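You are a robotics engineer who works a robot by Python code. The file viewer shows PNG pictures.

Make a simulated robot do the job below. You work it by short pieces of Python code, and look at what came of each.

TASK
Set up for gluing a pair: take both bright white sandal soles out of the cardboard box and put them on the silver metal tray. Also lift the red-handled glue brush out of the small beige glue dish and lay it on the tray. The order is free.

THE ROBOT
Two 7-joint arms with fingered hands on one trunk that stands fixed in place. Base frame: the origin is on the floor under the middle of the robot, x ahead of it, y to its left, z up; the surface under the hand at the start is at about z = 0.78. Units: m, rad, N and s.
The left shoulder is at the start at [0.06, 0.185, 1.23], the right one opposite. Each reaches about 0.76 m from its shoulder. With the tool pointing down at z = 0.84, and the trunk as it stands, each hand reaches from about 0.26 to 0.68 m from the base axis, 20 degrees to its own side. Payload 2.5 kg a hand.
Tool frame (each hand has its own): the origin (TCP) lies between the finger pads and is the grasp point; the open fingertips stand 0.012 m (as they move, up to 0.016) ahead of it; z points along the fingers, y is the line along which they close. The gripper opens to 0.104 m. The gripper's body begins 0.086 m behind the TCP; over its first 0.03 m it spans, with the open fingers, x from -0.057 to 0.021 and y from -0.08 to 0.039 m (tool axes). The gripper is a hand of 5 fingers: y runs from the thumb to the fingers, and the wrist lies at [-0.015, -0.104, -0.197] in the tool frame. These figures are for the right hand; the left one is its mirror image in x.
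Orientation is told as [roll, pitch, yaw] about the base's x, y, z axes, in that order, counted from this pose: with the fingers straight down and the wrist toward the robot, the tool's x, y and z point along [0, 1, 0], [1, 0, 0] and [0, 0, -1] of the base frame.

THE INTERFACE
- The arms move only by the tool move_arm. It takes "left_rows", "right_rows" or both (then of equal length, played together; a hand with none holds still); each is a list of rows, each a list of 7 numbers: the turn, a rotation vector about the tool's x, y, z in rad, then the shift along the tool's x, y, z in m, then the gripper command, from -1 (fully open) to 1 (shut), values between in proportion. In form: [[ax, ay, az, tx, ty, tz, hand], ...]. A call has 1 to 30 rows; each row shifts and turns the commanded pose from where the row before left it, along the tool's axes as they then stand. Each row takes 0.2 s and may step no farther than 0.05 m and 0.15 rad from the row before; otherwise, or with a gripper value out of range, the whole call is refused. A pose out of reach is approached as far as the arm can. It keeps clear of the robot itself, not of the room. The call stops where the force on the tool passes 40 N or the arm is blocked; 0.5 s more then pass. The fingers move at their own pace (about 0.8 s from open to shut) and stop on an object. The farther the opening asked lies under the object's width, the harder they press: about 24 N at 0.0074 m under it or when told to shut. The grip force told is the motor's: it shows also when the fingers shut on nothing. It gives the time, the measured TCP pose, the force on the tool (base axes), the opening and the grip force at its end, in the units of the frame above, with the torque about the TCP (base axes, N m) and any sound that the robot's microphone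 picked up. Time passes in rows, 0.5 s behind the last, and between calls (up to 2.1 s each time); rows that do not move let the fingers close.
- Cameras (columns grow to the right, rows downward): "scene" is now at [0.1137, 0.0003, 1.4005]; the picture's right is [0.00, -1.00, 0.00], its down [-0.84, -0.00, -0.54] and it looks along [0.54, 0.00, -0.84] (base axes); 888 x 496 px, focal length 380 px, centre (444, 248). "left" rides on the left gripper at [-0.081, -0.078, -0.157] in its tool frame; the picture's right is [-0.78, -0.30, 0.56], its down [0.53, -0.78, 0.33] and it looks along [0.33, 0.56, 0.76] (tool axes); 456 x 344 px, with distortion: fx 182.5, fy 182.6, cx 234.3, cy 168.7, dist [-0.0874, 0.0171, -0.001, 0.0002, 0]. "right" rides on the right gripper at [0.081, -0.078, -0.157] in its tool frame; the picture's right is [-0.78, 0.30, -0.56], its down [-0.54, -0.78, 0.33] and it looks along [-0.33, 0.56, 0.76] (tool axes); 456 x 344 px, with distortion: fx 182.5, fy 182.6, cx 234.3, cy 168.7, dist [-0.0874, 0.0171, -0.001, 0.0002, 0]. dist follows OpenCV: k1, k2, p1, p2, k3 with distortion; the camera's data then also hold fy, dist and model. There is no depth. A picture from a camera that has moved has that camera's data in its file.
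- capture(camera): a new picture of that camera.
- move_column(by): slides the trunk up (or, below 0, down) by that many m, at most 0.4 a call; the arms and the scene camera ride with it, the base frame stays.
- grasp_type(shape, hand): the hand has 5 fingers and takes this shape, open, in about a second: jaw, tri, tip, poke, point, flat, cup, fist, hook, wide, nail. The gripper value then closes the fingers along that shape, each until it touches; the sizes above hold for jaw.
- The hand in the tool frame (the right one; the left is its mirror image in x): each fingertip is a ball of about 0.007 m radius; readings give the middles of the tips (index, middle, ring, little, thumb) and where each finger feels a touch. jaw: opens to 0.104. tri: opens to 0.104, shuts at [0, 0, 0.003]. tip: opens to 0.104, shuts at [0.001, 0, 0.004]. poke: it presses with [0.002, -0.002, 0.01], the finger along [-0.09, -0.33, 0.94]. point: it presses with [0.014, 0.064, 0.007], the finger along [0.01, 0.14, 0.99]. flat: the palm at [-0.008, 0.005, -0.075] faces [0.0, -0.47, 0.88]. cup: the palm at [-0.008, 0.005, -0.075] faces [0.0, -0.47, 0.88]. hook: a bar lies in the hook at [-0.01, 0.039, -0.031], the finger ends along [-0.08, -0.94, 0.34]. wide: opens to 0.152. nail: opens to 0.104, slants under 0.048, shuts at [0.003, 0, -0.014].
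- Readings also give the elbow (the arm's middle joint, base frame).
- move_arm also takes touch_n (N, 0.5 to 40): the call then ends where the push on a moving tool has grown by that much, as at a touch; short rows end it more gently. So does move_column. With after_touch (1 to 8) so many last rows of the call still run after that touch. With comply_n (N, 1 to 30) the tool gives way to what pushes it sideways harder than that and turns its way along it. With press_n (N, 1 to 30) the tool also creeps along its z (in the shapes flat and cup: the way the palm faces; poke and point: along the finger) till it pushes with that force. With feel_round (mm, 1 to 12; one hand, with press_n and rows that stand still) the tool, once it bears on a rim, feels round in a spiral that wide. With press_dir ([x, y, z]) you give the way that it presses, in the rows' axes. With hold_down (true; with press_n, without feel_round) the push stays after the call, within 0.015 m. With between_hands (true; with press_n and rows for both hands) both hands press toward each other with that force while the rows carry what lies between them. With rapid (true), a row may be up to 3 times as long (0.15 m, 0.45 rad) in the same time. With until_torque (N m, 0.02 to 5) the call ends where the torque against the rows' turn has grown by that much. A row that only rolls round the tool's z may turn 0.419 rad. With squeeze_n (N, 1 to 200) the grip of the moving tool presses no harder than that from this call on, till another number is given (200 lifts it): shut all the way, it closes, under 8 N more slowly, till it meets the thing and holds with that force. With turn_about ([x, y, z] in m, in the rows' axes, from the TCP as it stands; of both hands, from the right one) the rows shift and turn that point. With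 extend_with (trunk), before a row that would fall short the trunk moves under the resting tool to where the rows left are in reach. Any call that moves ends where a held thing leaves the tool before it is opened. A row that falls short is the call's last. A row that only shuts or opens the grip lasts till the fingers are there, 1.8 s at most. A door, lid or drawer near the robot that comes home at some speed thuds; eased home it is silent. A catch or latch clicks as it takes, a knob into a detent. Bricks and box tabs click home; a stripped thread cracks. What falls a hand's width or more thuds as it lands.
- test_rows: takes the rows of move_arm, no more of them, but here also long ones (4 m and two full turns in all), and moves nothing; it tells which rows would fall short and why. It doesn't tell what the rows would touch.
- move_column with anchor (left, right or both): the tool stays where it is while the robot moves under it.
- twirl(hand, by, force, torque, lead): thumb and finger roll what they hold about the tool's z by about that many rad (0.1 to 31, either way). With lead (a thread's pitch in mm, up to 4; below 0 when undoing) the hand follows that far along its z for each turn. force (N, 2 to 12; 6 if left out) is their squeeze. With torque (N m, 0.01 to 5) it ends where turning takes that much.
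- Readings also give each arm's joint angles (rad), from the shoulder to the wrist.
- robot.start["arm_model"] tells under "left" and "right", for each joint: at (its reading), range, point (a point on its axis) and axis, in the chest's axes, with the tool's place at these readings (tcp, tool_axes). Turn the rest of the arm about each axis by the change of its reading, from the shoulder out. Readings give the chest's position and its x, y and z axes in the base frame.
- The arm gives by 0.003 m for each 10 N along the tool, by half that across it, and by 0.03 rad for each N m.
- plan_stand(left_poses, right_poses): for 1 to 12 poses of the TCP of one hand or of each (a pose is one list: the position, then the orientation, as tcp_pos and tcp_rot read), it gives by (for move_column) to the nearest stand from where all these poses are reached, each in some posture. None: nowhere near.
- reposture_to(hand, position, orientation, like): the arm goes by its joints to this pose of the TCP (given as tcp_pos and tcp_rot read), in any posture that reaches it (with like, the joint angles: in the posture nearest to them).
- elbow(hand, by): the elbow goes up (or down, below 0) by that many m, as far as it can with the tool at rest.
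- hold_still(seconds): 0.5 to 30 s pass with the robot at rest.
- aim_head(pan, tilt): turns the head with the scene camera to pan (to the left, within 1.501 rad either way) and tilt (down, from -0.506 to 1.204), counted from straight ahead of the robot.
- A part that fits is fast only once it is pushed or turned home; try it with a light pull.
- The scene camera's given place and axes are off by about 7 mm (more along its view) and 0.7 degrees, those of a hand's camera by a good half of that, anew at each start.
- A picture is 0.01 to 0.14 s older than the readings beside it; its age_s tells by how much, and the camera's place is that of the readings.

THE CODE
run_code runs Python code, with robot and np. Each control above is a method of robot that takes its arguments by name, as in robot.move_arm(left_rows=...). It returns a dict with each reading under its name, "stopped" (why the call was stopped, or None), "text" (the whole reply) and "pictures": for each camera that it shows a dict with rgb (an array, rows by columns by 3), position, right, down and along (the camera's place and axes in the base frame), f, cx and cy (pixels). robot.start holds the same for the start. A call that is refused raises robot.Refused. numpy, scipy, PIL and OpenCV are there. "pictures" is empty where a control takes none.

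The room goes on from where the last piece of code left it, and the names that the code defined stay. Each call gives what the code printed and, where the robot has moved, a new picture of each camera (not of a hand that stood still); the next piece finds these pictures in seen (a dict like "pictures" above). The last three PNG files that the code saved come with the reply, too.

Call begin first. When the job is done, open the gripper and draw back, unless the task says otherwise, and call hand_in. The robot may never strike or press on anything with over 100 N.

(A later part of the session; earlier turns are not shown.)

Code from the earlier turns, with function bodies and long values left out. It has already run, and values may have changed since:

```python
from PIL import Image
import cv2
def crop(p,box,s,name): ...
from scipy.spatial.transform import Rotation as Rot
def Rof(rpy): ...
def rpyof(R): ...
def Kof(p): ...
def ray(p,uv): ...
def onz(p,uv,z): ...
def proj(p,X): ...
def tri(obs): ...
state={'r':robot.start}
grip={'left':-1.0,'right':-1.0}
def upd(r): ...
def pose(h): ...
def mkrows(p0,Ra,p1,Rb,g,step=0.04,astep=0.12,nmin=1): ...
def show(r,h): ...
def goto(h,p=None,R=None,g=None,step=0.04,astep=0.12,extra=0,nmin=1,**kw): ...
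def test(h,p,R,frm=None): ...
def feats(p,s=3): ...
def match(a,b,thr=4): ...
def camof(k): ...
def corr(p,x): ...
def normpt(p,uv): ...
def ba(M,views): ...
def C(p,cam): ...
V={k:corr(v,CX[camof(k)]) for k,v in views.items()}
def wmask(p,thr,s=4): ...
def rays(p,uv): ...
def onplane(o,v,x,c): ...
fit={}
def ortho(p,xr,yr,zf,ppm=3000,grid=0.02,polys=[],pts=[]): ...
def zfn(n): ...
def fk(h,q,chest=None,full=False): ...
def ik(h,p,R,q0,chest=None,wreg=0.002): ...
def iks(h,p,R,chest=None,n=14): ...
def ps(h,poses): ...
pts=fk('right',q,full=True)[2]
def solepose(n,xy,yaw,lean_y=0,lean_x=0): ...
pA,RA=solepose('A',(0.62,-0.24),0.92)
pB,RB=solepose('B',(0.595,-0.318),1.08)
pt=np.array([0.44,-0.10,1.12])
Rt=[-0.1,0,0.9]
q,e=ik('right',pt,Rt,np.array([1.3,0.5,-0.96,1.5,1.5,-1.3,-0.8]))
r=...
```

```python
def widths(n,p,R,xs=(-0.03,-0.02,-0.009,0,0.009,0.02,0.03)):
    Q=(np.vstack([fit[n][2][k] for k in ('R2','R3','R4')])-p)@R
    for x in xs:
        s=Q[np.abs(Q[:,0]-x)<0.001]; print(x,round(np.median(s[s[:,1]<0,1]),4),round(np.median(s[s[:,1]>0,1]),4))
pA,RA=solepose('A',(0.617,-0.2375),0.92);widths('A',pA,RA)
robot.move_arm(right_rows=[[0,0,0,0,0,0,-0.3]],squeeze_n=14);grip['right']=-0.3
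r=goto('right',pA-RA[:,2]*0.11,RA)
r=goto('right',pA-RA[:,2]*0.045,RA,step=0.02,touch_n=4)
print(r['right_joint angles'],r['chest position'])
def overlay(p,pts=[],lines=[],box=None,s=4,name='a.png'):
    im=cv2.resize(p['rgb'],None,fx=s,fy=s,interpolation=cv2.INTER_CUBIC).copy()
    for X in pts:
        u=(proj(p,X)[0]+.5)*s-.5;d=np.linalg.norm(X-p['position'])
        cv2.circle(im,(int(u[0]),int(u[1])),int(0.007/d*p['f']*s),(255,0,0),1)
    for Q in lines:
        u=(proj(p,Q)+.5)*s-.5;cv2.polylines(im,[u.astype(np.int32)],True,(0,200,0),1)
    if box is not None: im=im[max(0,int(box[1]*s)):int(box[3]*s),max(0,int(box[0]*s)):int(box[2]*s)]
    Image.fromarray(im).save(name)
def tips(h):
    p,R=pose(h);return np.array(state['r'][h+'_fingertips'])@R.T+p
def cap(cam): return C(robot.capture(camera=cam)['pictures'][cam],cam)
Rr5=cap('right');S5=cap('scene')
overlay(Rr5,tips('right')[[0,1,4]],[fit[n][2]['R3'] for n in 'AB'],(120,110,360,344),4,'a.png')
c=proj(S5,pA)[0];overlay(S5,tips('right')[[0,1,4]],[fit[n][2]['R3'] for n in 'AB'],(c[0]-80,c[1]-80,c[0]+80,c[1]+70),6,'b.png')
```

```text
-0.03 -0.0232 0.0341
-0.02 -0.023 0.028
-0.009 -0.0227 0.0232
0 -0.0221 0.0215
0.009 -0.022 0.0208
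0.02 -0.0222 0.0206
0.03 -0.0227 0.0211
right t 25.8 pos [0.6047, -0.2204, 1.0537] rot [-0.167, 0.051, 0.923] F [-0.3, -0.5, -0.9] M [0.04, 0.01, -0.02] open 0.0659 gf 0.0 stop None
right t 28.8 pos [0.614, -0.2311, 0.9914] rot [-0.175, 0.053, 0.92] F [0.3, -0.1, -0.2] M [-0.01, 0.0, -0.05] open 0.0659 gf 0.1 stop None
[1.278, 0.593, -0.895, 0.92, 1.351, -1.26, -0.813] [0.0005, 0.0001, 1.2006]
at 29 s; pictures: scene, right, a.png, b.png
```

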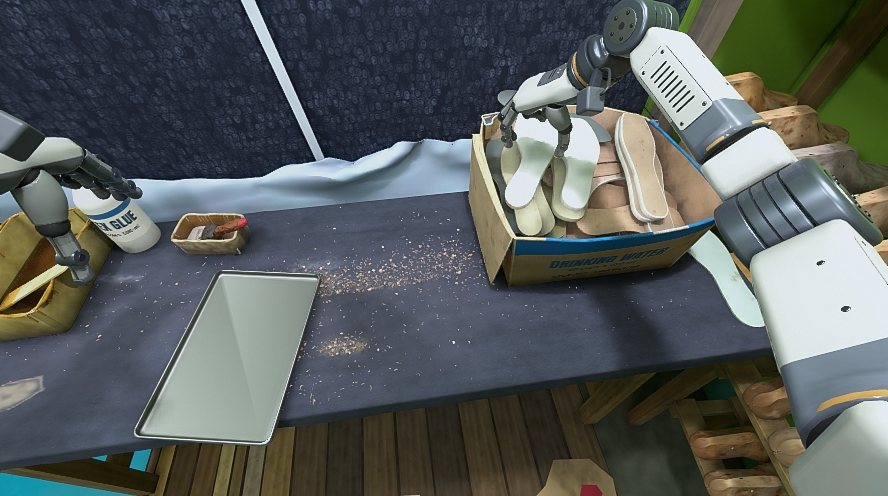

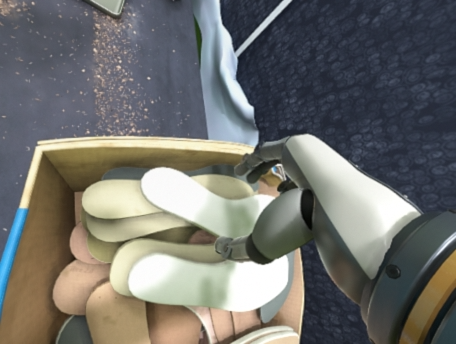

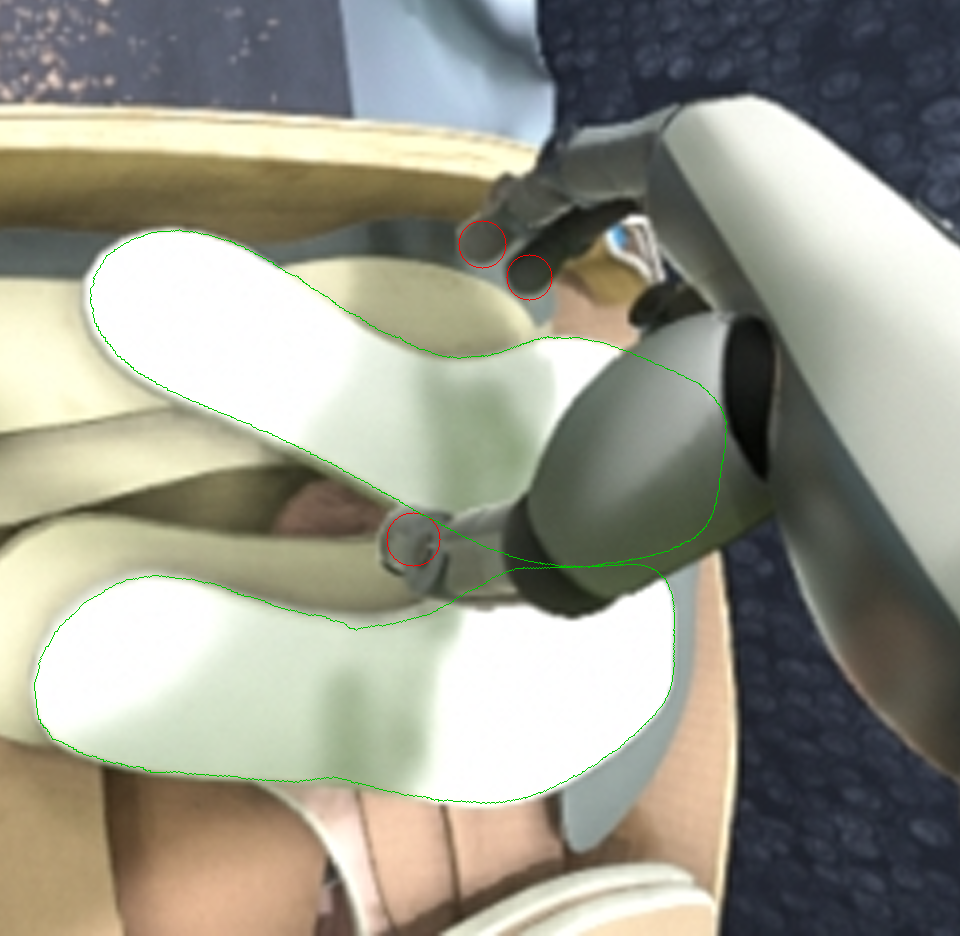

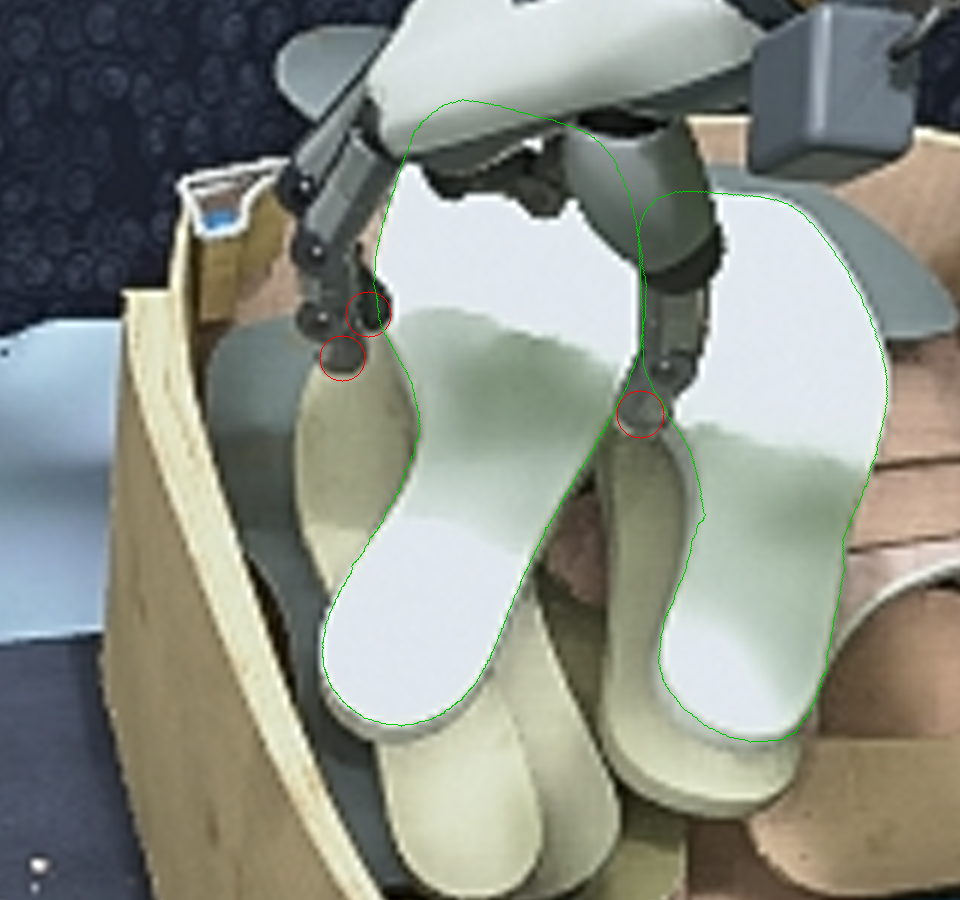

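```python
r=goto('right',pA-RA[:,2]*0.015,RA,g=-0.22,step=0.01,touch_n=3)
r=goto('right',pA+RA[:,2]*0.000,RA,step=0.002,touch_n=2)
print(r['text'])
def look(h,X,lines=[],hb=(120,110,360,344)):
    global Hc,Sc
    Hc=cap(h);Sc=cap('scene')
    overlay(Hc,tips(h)[[0,1,4]],lines,hb,4,'a.png')
    c=proj(Sc,X)[0];overlay(Sc,tips(h)[[0,1,4]],lines,(c[0]-90,c[1]-80,c[0]+90,c[1]+70),6,'b.png')
look('right',pA,[fit[n][2]['R3'] for n in 'AB'])
```

```text
right t 30.4 pos [0.6145, -0.2365, 0.961] rot [-0.175, 0.053, 0.92] F [0.5, -0.1, 0.7] M [0.03, -0.01, 0.01] open 0.0625 gf 0.0 stop None
right t 32.5 pos [0.6174, -0.2376, 0.9474] rot [-0.176, 0.053, 0.92] F [-0.1, -0.8, 0.8] M [-0.03, -0.02, -0.02] open 0.0625 gf 0.1 stop None
clock: 32.5
left_tcp_pos: [0.4338, 0.3082, 1.0746]
left_tcp_rot: [0.0, 0.001, 0.0]
left_force: [0.0, 0.0, 0.2]
left_moment: [-0.01, -0.02, 0.0]
left_opening: 0.1038
left_gripper_force: 0.1
left_shape: jaw
left_fingertips: [[-0.0066, 0.0586, 0.0026], [0.0107, 0.059, 0.0042], [0.0285, 0.0602, -0.0001], [0.043, 0.057, -0.0186], [0.0002, -0.0588, 0.0017]]
left_joint angles: [0.621, 0.874, 0.047, 2.046, 0.935, -1.88, 0.347]
left_elbow: [0.1764, 0.393, 1.0682]
right_tcp_pos: [0.6174, -0.2376, 0.9474]
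right_tcp_rot: [-0.176, 0.053, 0.92]
right_force: [-0.1, -0.8, 0.8]
right_moment: [-0.03, -0.02, -0.02]
right_opening: 0.0625
right_gripper_force: 0.1
right_shape: tri
right_fingertips: [[0.0086, 0.0395, 0.0036], [-0.0088, 0.0389, 0.0037], [-0.0254, -0.0073, -0.0556], [-0.0362, -0.0079, -0.0609], [-0.0001, -0.0392, 0.003]]
right_joint angles: [1.204, 0.565, -0.887, 0.838, 1.349, -1.176, -0.901]
right_elbow: [0.285, -0.3179, 1.1256]
right joints allow a turn about the tool's z of: [2.443, -0.175]
trunk travel left (down, up): [-0.594, 0.346]
chest position: [0.0005, 0.0001, 1.2006]
chest axes: [[1.0, 0.0, 0.0], [0.0, 1.0, 0.0], [0.0, 0.0, 1.0]]
head pan, tilt: [-0.15, 0.901]
at 32 s; pictures: scene, right, a.png, b.png
```

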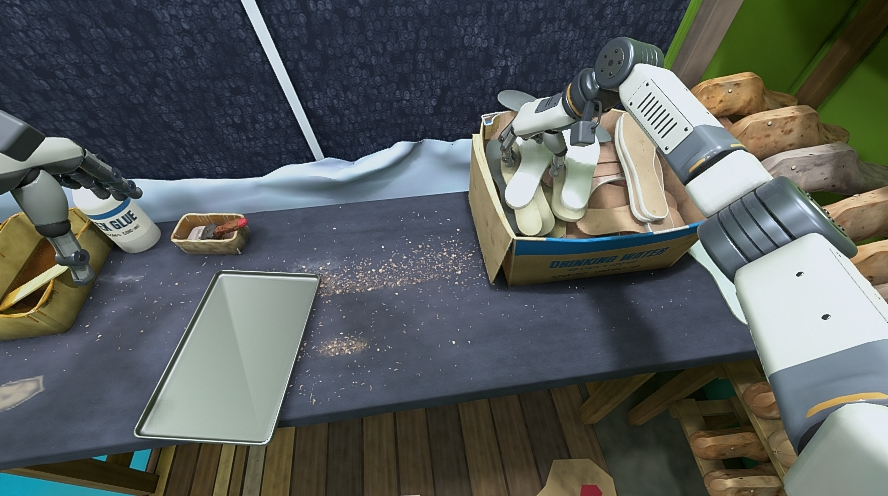

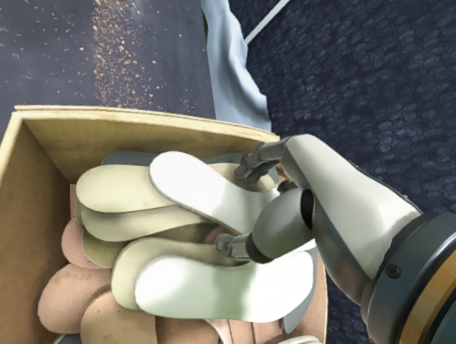

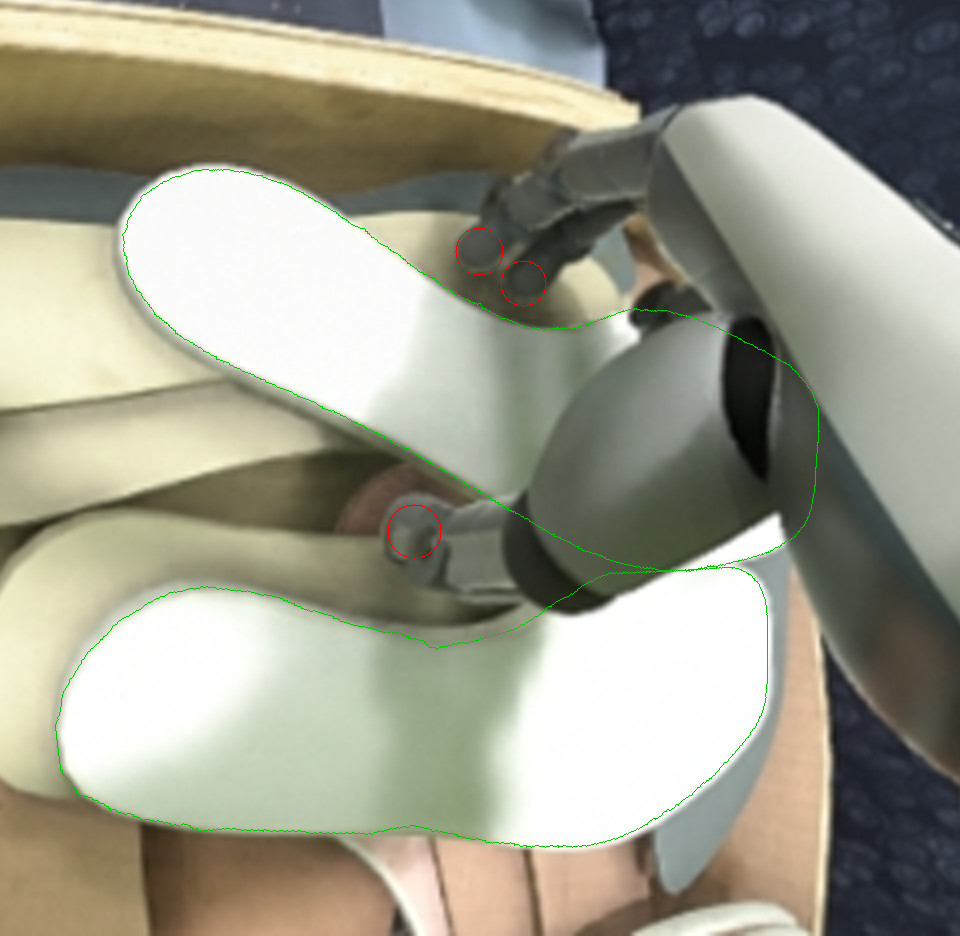

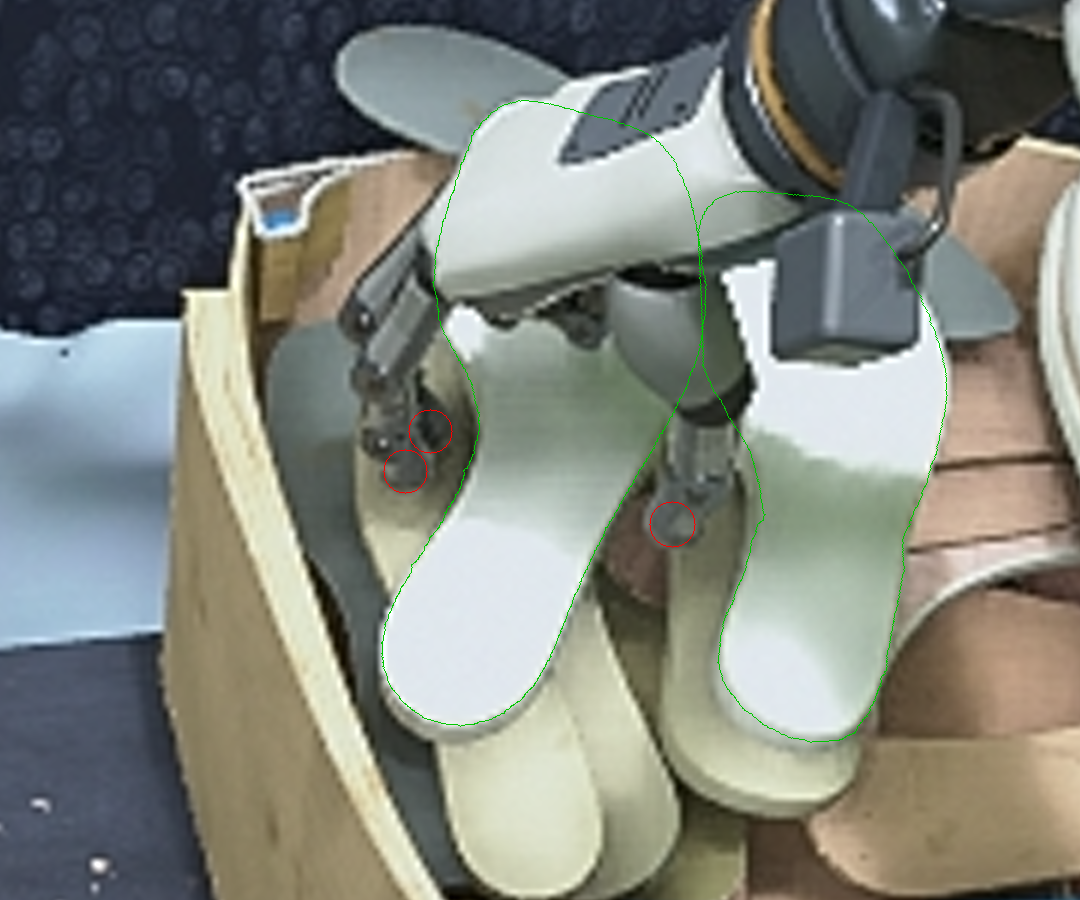

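```python
r=goto('right',pA+RA[:,2]*0.001,RA,step=0.002,touch_n=2)
grip['right']=1.0
r=upd(robot.move_arm(right_rows=[[0,0,0,0,0,0,g] for g in (-0.1,0.0,0.1,0.2,0.4,1,1,1)],squeeze_n=12));show(r,'right')
print([l for l in r['text'].split('\n') if 'right' in l and ('tip' in l or 'touch' in l or 'feel' in l)])
pg,Rg=pose('right')
QA=(fit['A'][2]['R3']-pg)@Rg
def held(h,Q):
    p,R=pose(h);return Q@R.T+p
r=goto('right',pg+[-0.002,0.003,0.018],step=0.004,extra=2)
print([l for l in r['text'].split('\n') if 'right' in l and ('tip' in l or 'touch' in l or 'feel' in l)])
look('right',pA,[held('right',QA),fit['B'][2]['R3']])
```

```text
right t 33.2 pos [0.6166, -0.2377, 0.9458] rot [-0.175, 0.053, 0.92] F [-0.1, 0.5, 0.3] M [0.01, 0.01, 0.0] open 0.0625 gf 0.1 stop None
right t 35.5 pos [0.6166, -0.2377, 0.9459] rot [-0.176, 0.053, 0.92] F [0.3, -0.4, -0.8] M [-0.02, 0.02, -0.03] open 0.0448 gf 12.7 stop None
['right_fingertips: [[0.0098, 0.0281, 0.0042], [-0.0085, 0.0333, 0.0048], [-0.025, -0.0067, -0.0632], [-0.0372, -0.0065, -0.069], [-0.0001, -0.0284, 0.0026]]', 'right_touch: [[0.0086, 0.0239, 0.0041], [-0.0118, 0.0288, 0.0042], -, -, [0.0002, -0.0212, 0.0036]]']
right t 37.0 pos [0.6144, -0.2346, 0.9643] rot [-0.175, 0.053, 0.92] F [-0.6, 0.2, -0.1] M [0.01, 0.02, -0.01] open 0.0448 gf 12.4 stop None
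['right_fingertips: [[0.0098, 0.0281, 0.0042], [-0.0085, 0.0333, 0.0048], [-0.0252, -0.0046, -0.0657], [-0.0372, -0.0065, -0.069], [-0.0001, -0.0284, 0.0026]]', 'right_touch: [[0.0097, 0.0232, 0.0041], [-0.0108, 0.0279, 0.0039], -, -, [-0.0005, -0.0218, 0.0033]]']
at 37 s; pictures: scene, right, a.png, b.png
```

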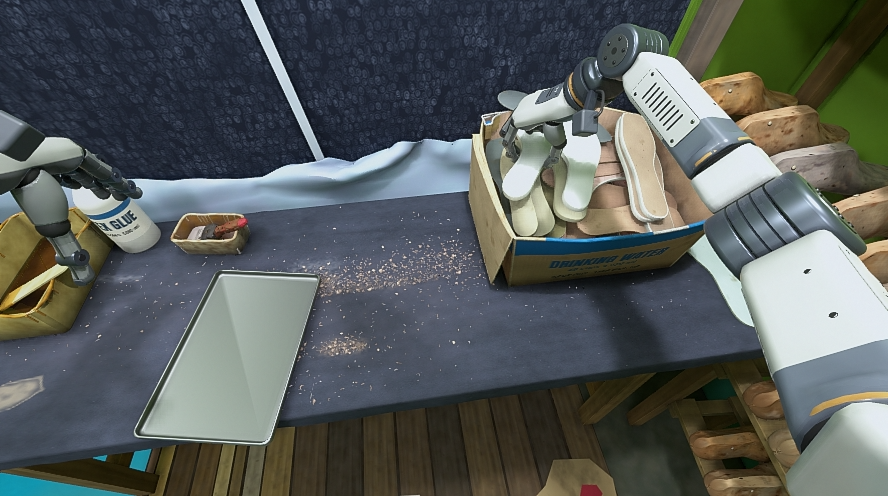

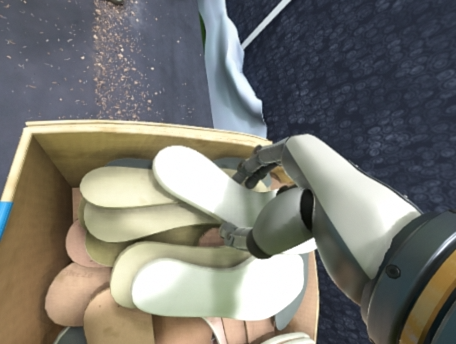

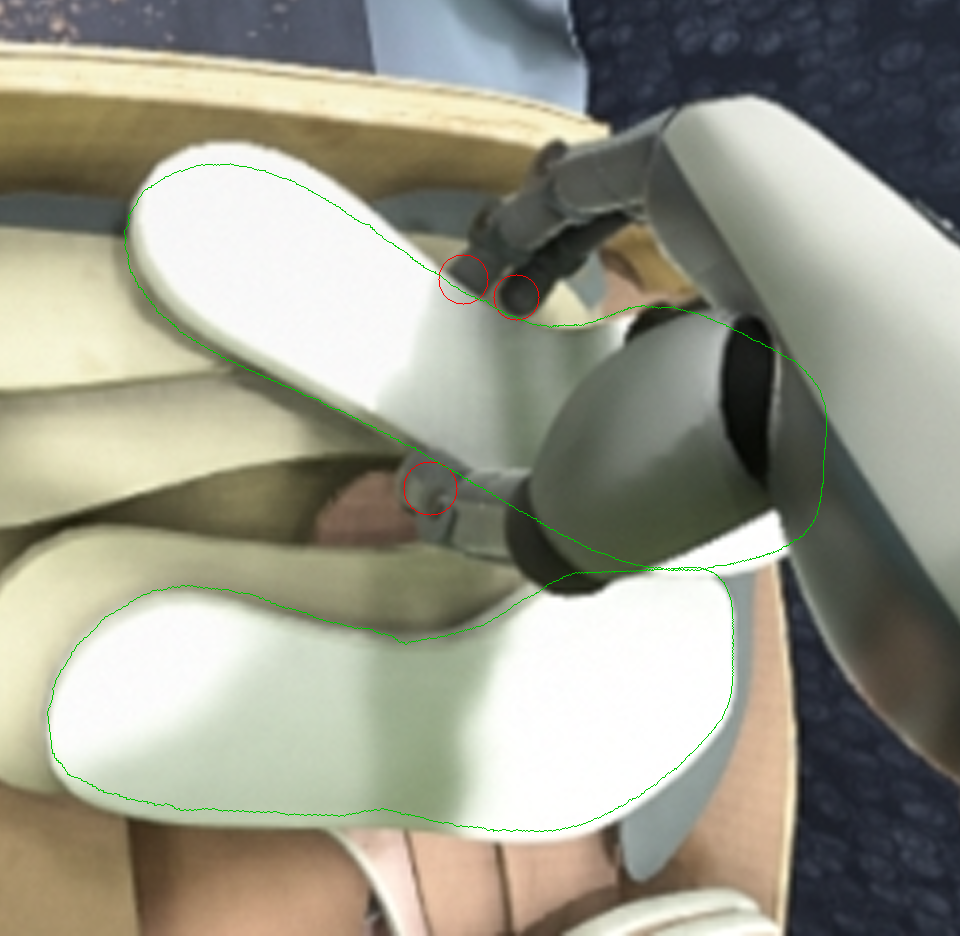

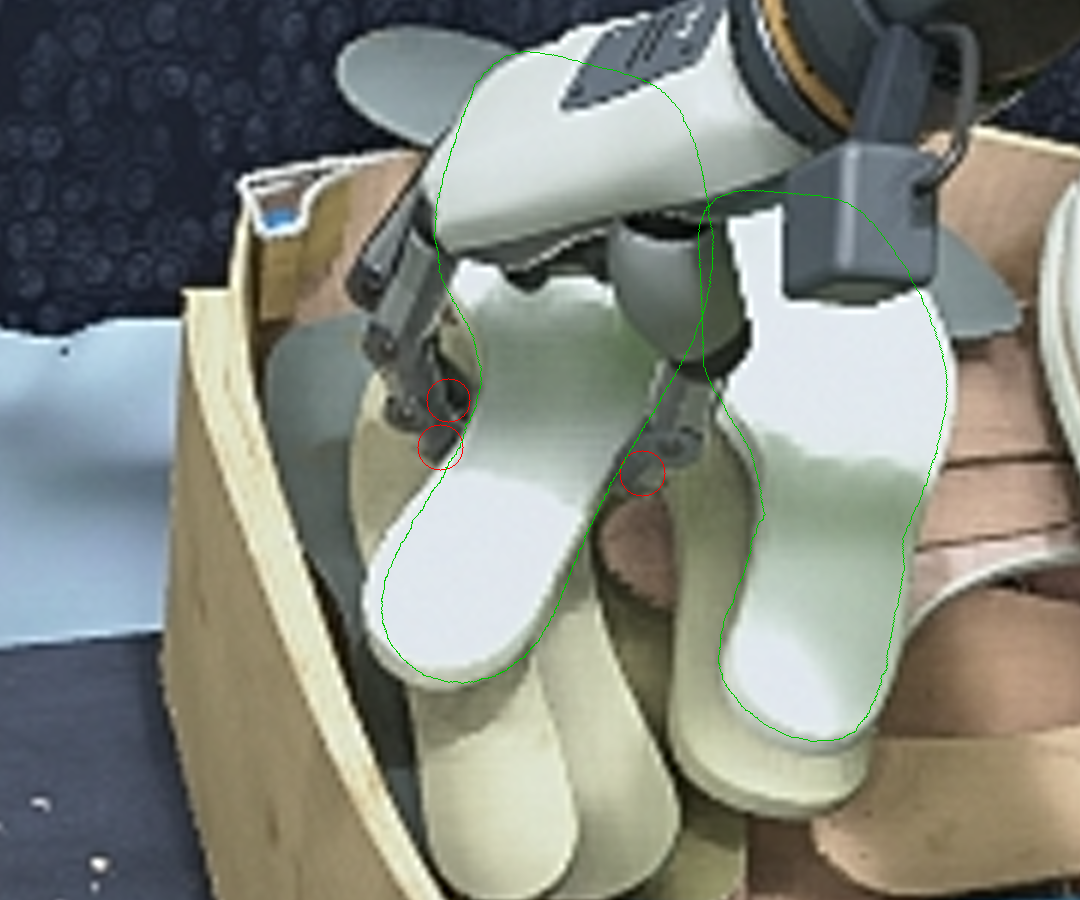

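```python
def tl(r,h): print([l for l in r['text'].split('\n') if l.startswith(h) and ('fingertips' in l or 'touch' in l)])
p,R=pose('right')
r=goto('right',p+[-0.02,0.0,0.08],step=0.01,extra=1);tl(r,'right')
look('right',pose('right')[0],[held('right',QA),fit['B'][2]['R3']])
```

```text
right t 39.3 pos [0.5942, -0.2345, 1.0434] rot [-0.175, 0.053, 0.92] F [-0.1, 0.3, -0.7] M [0.04, -0.01, -0.01] open 0.0448 gf 12.1 stop None
['right_fingertips: [[0.0098, 0.0281, 0.0042], [-0.0085, 0.0333, 0.0048], [-0.0252, -0.0046, -0.0657], [-0.0372, -0.0065, -0.069], [-0.0001, -0.0284, 0.0026]]', 'right_touch: [[0.0096, 0.0228, 0.0039], [-0.0105, 0.0279, 0.0038], -, -, [0.0001, -0.0223, 0.0026]]']
at 39 s; pictures: scene, right, a.png, b.png
```

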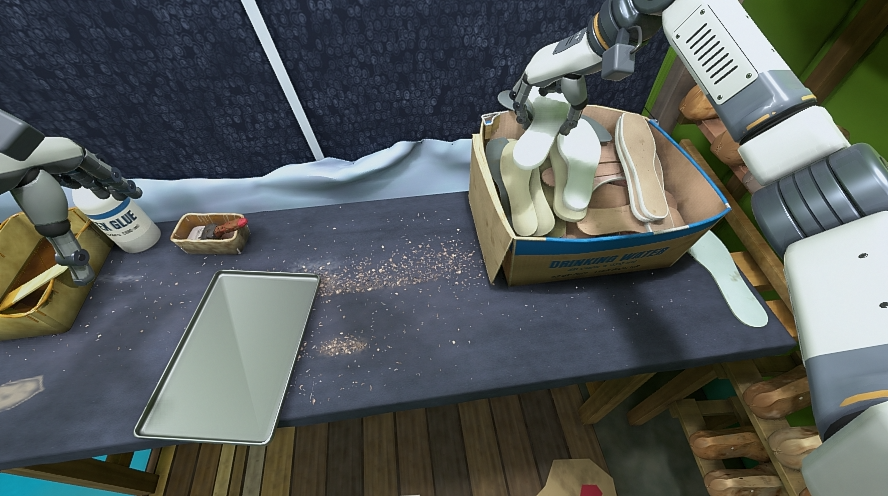

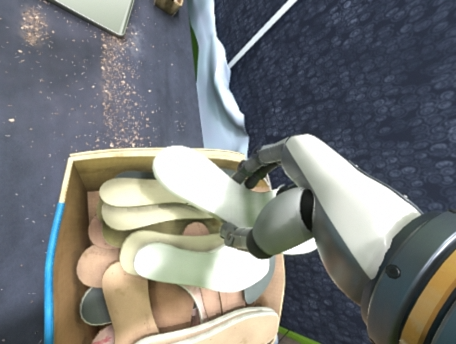

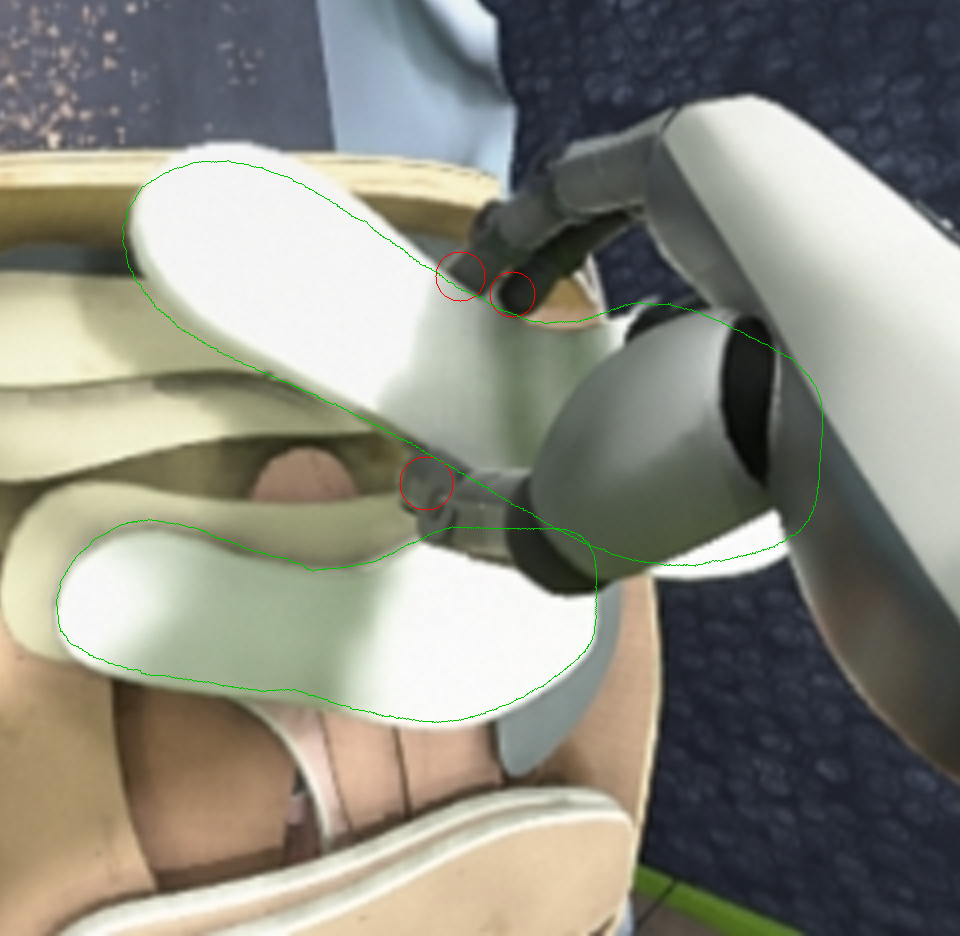

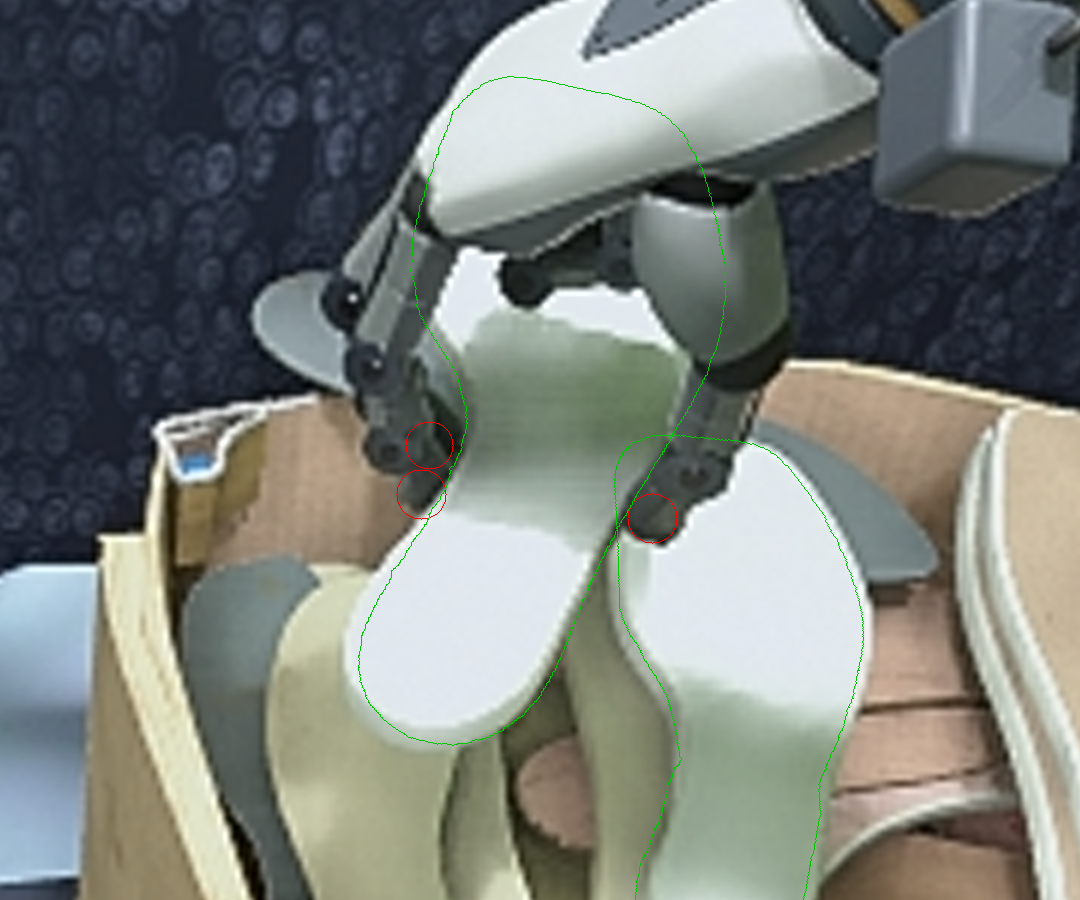

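```python
r=goto('right',[0.47,0.0,1.04],[0,0,1.05],step=0.02,astep=0.03);tl(r,'right');print(r['right_joint angles'],r['right_elbow'])
r=goto('left',[0.42,0.50,1.14],[0,0,-0.3]);print(r['left_joint angles'],r['left_elbow'])
r=upd(robot.aim_head(pan=0.3,tilt=0.9))
```

```text
right t 42.6 pos [0.4702, -0.0017, 1.0401] rot [0.002, -0.002, 1.052] F [-0.2, -0.8, -1.2] M [0.01, -0.03, 0.01] open 0.0448 gf 11.4 stop None
['right_fingertips: [[0.0098, 0.0281, 0.0042], [-0.0085, 0.0333, 0.0048], [-0.0252, -0.0046, -0.0657], [-0.0372, -0.0065, -0.069], [0.0011, -0.0277, 0.0022]]', 'right_touch: [[0.0101, 0.0227, 0.004], [-0.0099, 0.0281, 0.0039], -, -, [0.0, -0.0213, 0.004]]']
[1.232, 0.48, -0.969, 1.682, 1.3, -1.375, -0.005] [0.2965, -0.2965, 1.1293]
left t 44.3 pos [0.4199, 0.4988, 1.1382] rot [0.002, -0.003, -0.303] F [1.0, -0.3, 0.6] M [0.01, 0.02, -0.01] open 0.1038 gf 0.1 stop None
[1.073, 1.204, -0.105, 1.152, 1.286, -1.813, -0.569] [0.153, 0.4344, 1.1691]
at 46 s; pictures: scene, right, left
```

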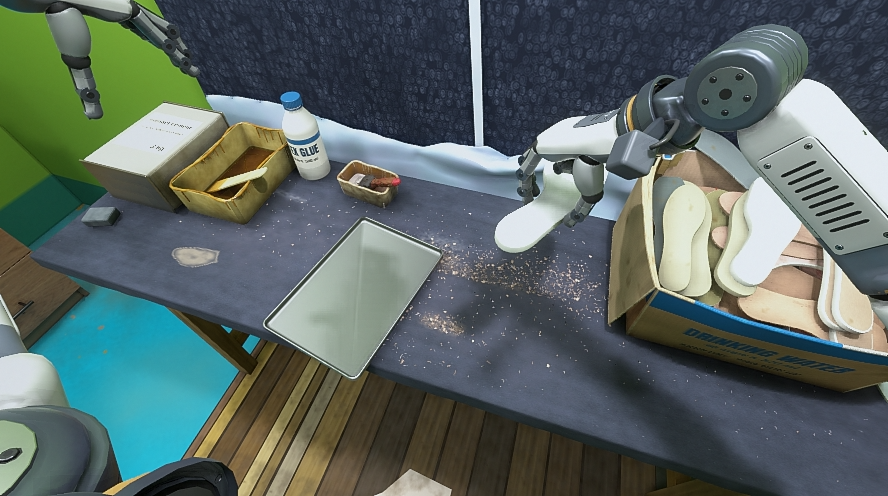

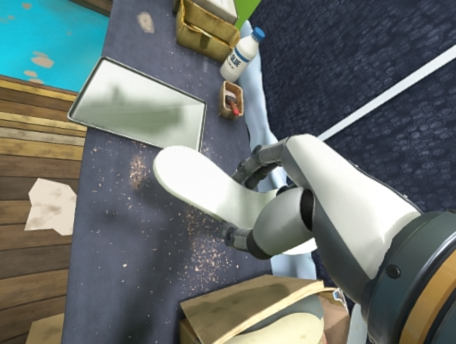

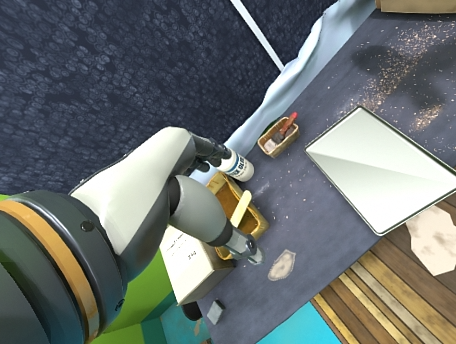

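```python
L1=C(seen['left'],'left');S6=C(seen['scene'],'scene');Rr6=C(seen['right'],'right')
r=goto('right',[0.44,0.08,1.04],[0,0,1.1],step=0.02,astep=0.03)
r=upd(robot.move_column(by=-0.13));show(r,'right');show(r,'left');tl(r,'right');print(r['right_elbow'],r['left_elbow'],r['chest position'])
L2=cap('left');S7=cap('scene');Rr7=cap('right')
def tile(ps,X,half=0.09,n=560,name='a.png',lines=[],pts=[]):
    T=[];info=[]
    for p in ps:
        c=proj(p,X)[0];h=half/((np.array(X)-p['position'])@p['along'])*p['f'];s=n/(2*h);o=c-h
        Mx=np.array([[s,0,-o[0]*s],[0,s,-o[1]*s]])
        im=cv2.warpAffine(p['rgb'],Mx,(n,n),flags=cv2.INTER_CUBIC)
        for Q in lines: cv2.polylines(im,[((proj(p,Q)-o)*s).astype(np.int32)],True,(0,200,0),1)
        for q in pts: cv2.circle(im,tuple(int(v) for v in (proj(p,q)[0]-o)*s),3,(0,0,255),-1)
        T.append(im);info.append((p,o,s))
    if len(T)%2:T.append(np.zeros_like(T[0]))
    Image.fromarray(np.vstack([np.hstack(T[i:i+2]) for i in range(0,len(T),2)])).save(name)
    def uv(x,y):
        i=int(y//n)*2+int(x//n);p,o,s=info[i];return p,o+np.array([x%n,y%n])/s
    return uv
uvb=tile([S7,L2,V['L0'],Rr7],[0.665,0.34,0.82])
```

```text
right t 46.9 pos [0.4416, 0.0819, 1.0417] rot [-0.004, -0.001, 1.092] F [0.3, 1.5, -0.2] M [-0.02, 0.05, 0.01] open 0.0447 gf 11.8 stop None
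right t 49.1 pos [0.4397, 0.0812, 0.9118] rot [-0.004, -0.003, 1.092] F [-0.9, -0.7, -1.6] M [0.02, 0.0, 0.04] open 0.0443 gf 11.7 stop None
left t 49.1 pos [0.4206, 0.4991, 1.0096] rot [0.004, 0.0, -0.302] F [-0.3, 0.1, -0.6] M [0.02, 0.04, 0.01] open 0.1038 gf 0.0 stop None
['right_fingertips: [[0.0087, 0.0276, 0.004], [-0.0085, 0.0333, 0.0048], [-0.0252, -0.0046, -0.0657], [-0.0372, -0.0065, -0.069], [0.0001, -0.028, 0.0027]]', 'right_touch: [[0.0094, 0.0239, 0.0039], [-0.0115, 0.0284, 0.0041], -, -, [-0.0002, -0.0215, 0.0025]]']
[0.318, -0.2405, 1.0076] [0.1532, 0.4364, 1.0404] [0.0007, 0.0011, 1.0697]
at 49 s; pictures: scene, right, left, a.png
```

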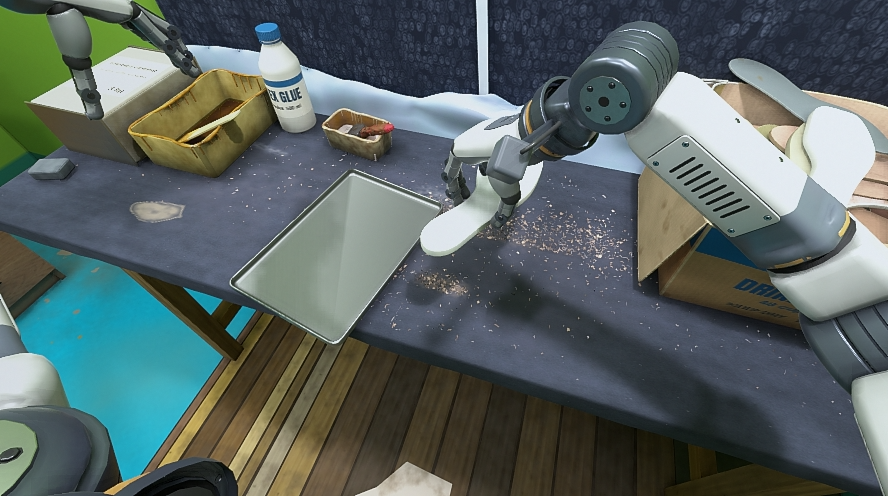

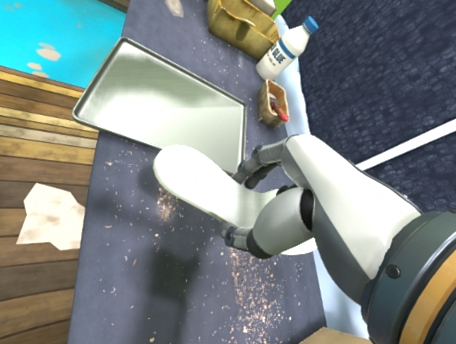

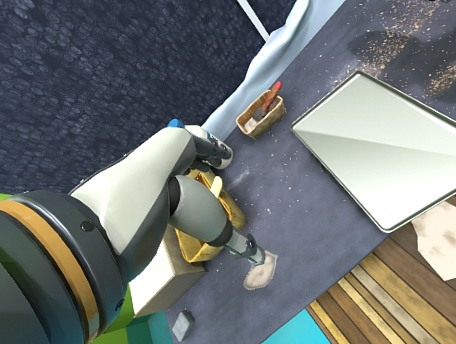

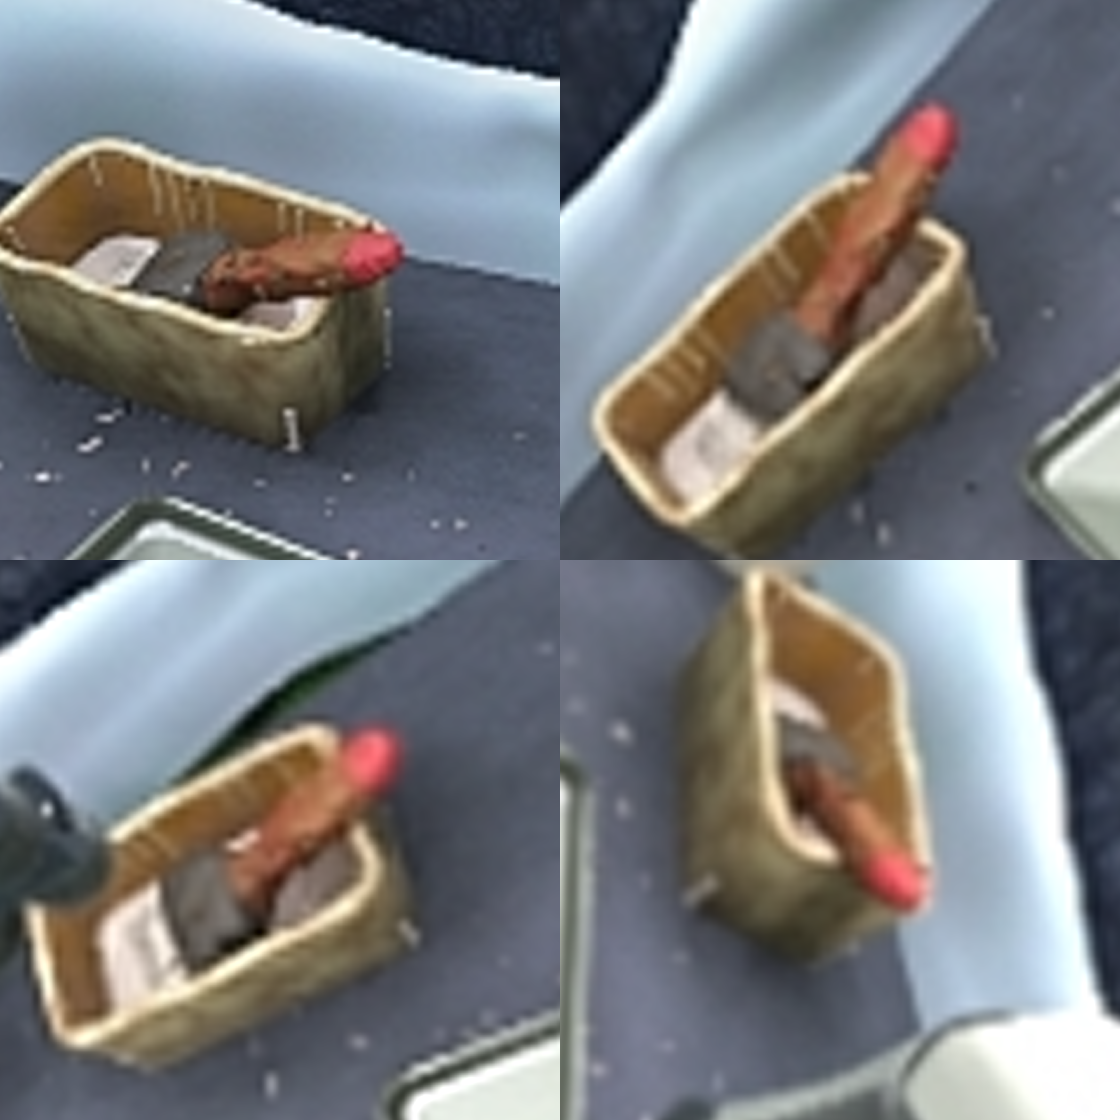

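```python
def T(uv,*pts):
    X,e=tri([uv(*p) for p in pts]);return X,np.abs(e).max()
print('cap',T(uvb,(372,256),(927,138),(368,762),(890,880)))
print('neck',T(uvb,(222,278),(815,330),(250,878),(812,785)))
print('ferrule far corner',T(uvb,(160,238),(724,385),(160,880),(826,728)))
print('bristle far corner',T(uvb,(108,238),(665,455),(98,925)))
print('rim FL',T(uvb,(100,143),(598,415),(30,905)))
print('rim NL',T(uvb,(678,518),(70,1040),(757,572)))
print('rim NR',T(uvb,(305,332),(958,245),(378,880),(795,845)))
print('rim FR',T(uvb,(375,228),(855,178),(325,732)))
Image.fromarray(np.hstack([ortho(S7,(0.24,0.62),(0.12,0.44),0.797,ppm=2400),ortho(L2,(0.24,0.62),(0.12,0.44),0.797,ppm=2400)])).save('a.png')
Image.fromarray(np.hstack([ortho(Rr7,(0.24,0.62),(0.12,0.44),0.797,ppm=2400),ortho(V['S2'],(0.24,0.62),(0.12,0.44),0.797,ppm=2400)])).save('b.png')
# sole in hand: rotate about z by small angle
ang=-0.06
QA2=QA@Rot.from_rotvec([0,0,ang]).as_matrix().T
uv=tile([S7,Rr7,L2],held('right',QA).mean(0),0.16,700,'c.png',lines=[held('right',QA2)])
```

```text
cap (array([0.6476, 0.2985, 0.8486]), np.float64(0.7))
neck (array([0.6576, 0.3569, 0.821 ]), np.float64(0.8))
ferrule far corner (array([0.6755, 0.3875, 0.8194]), np.float64(1.9))
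bristle far corner (array([0.6917, 0.4182, 0.8028]), np.float64(0.3))
rim FL (array([0.6986, 0.4237, 0.8313]), np.float64(2.3))
rim NL (array([0.6385, 0.4317, 0.8307]), np.float64(0.6))
rim NR (array([0.6261, 0.3151, 0.8312]), np.float64(1.4))
rim FR (array([0.6808, 0.311 , 0.8323]), np.float64(1.2))
at 49 s; pictures: a.png, b.png, c.png
```

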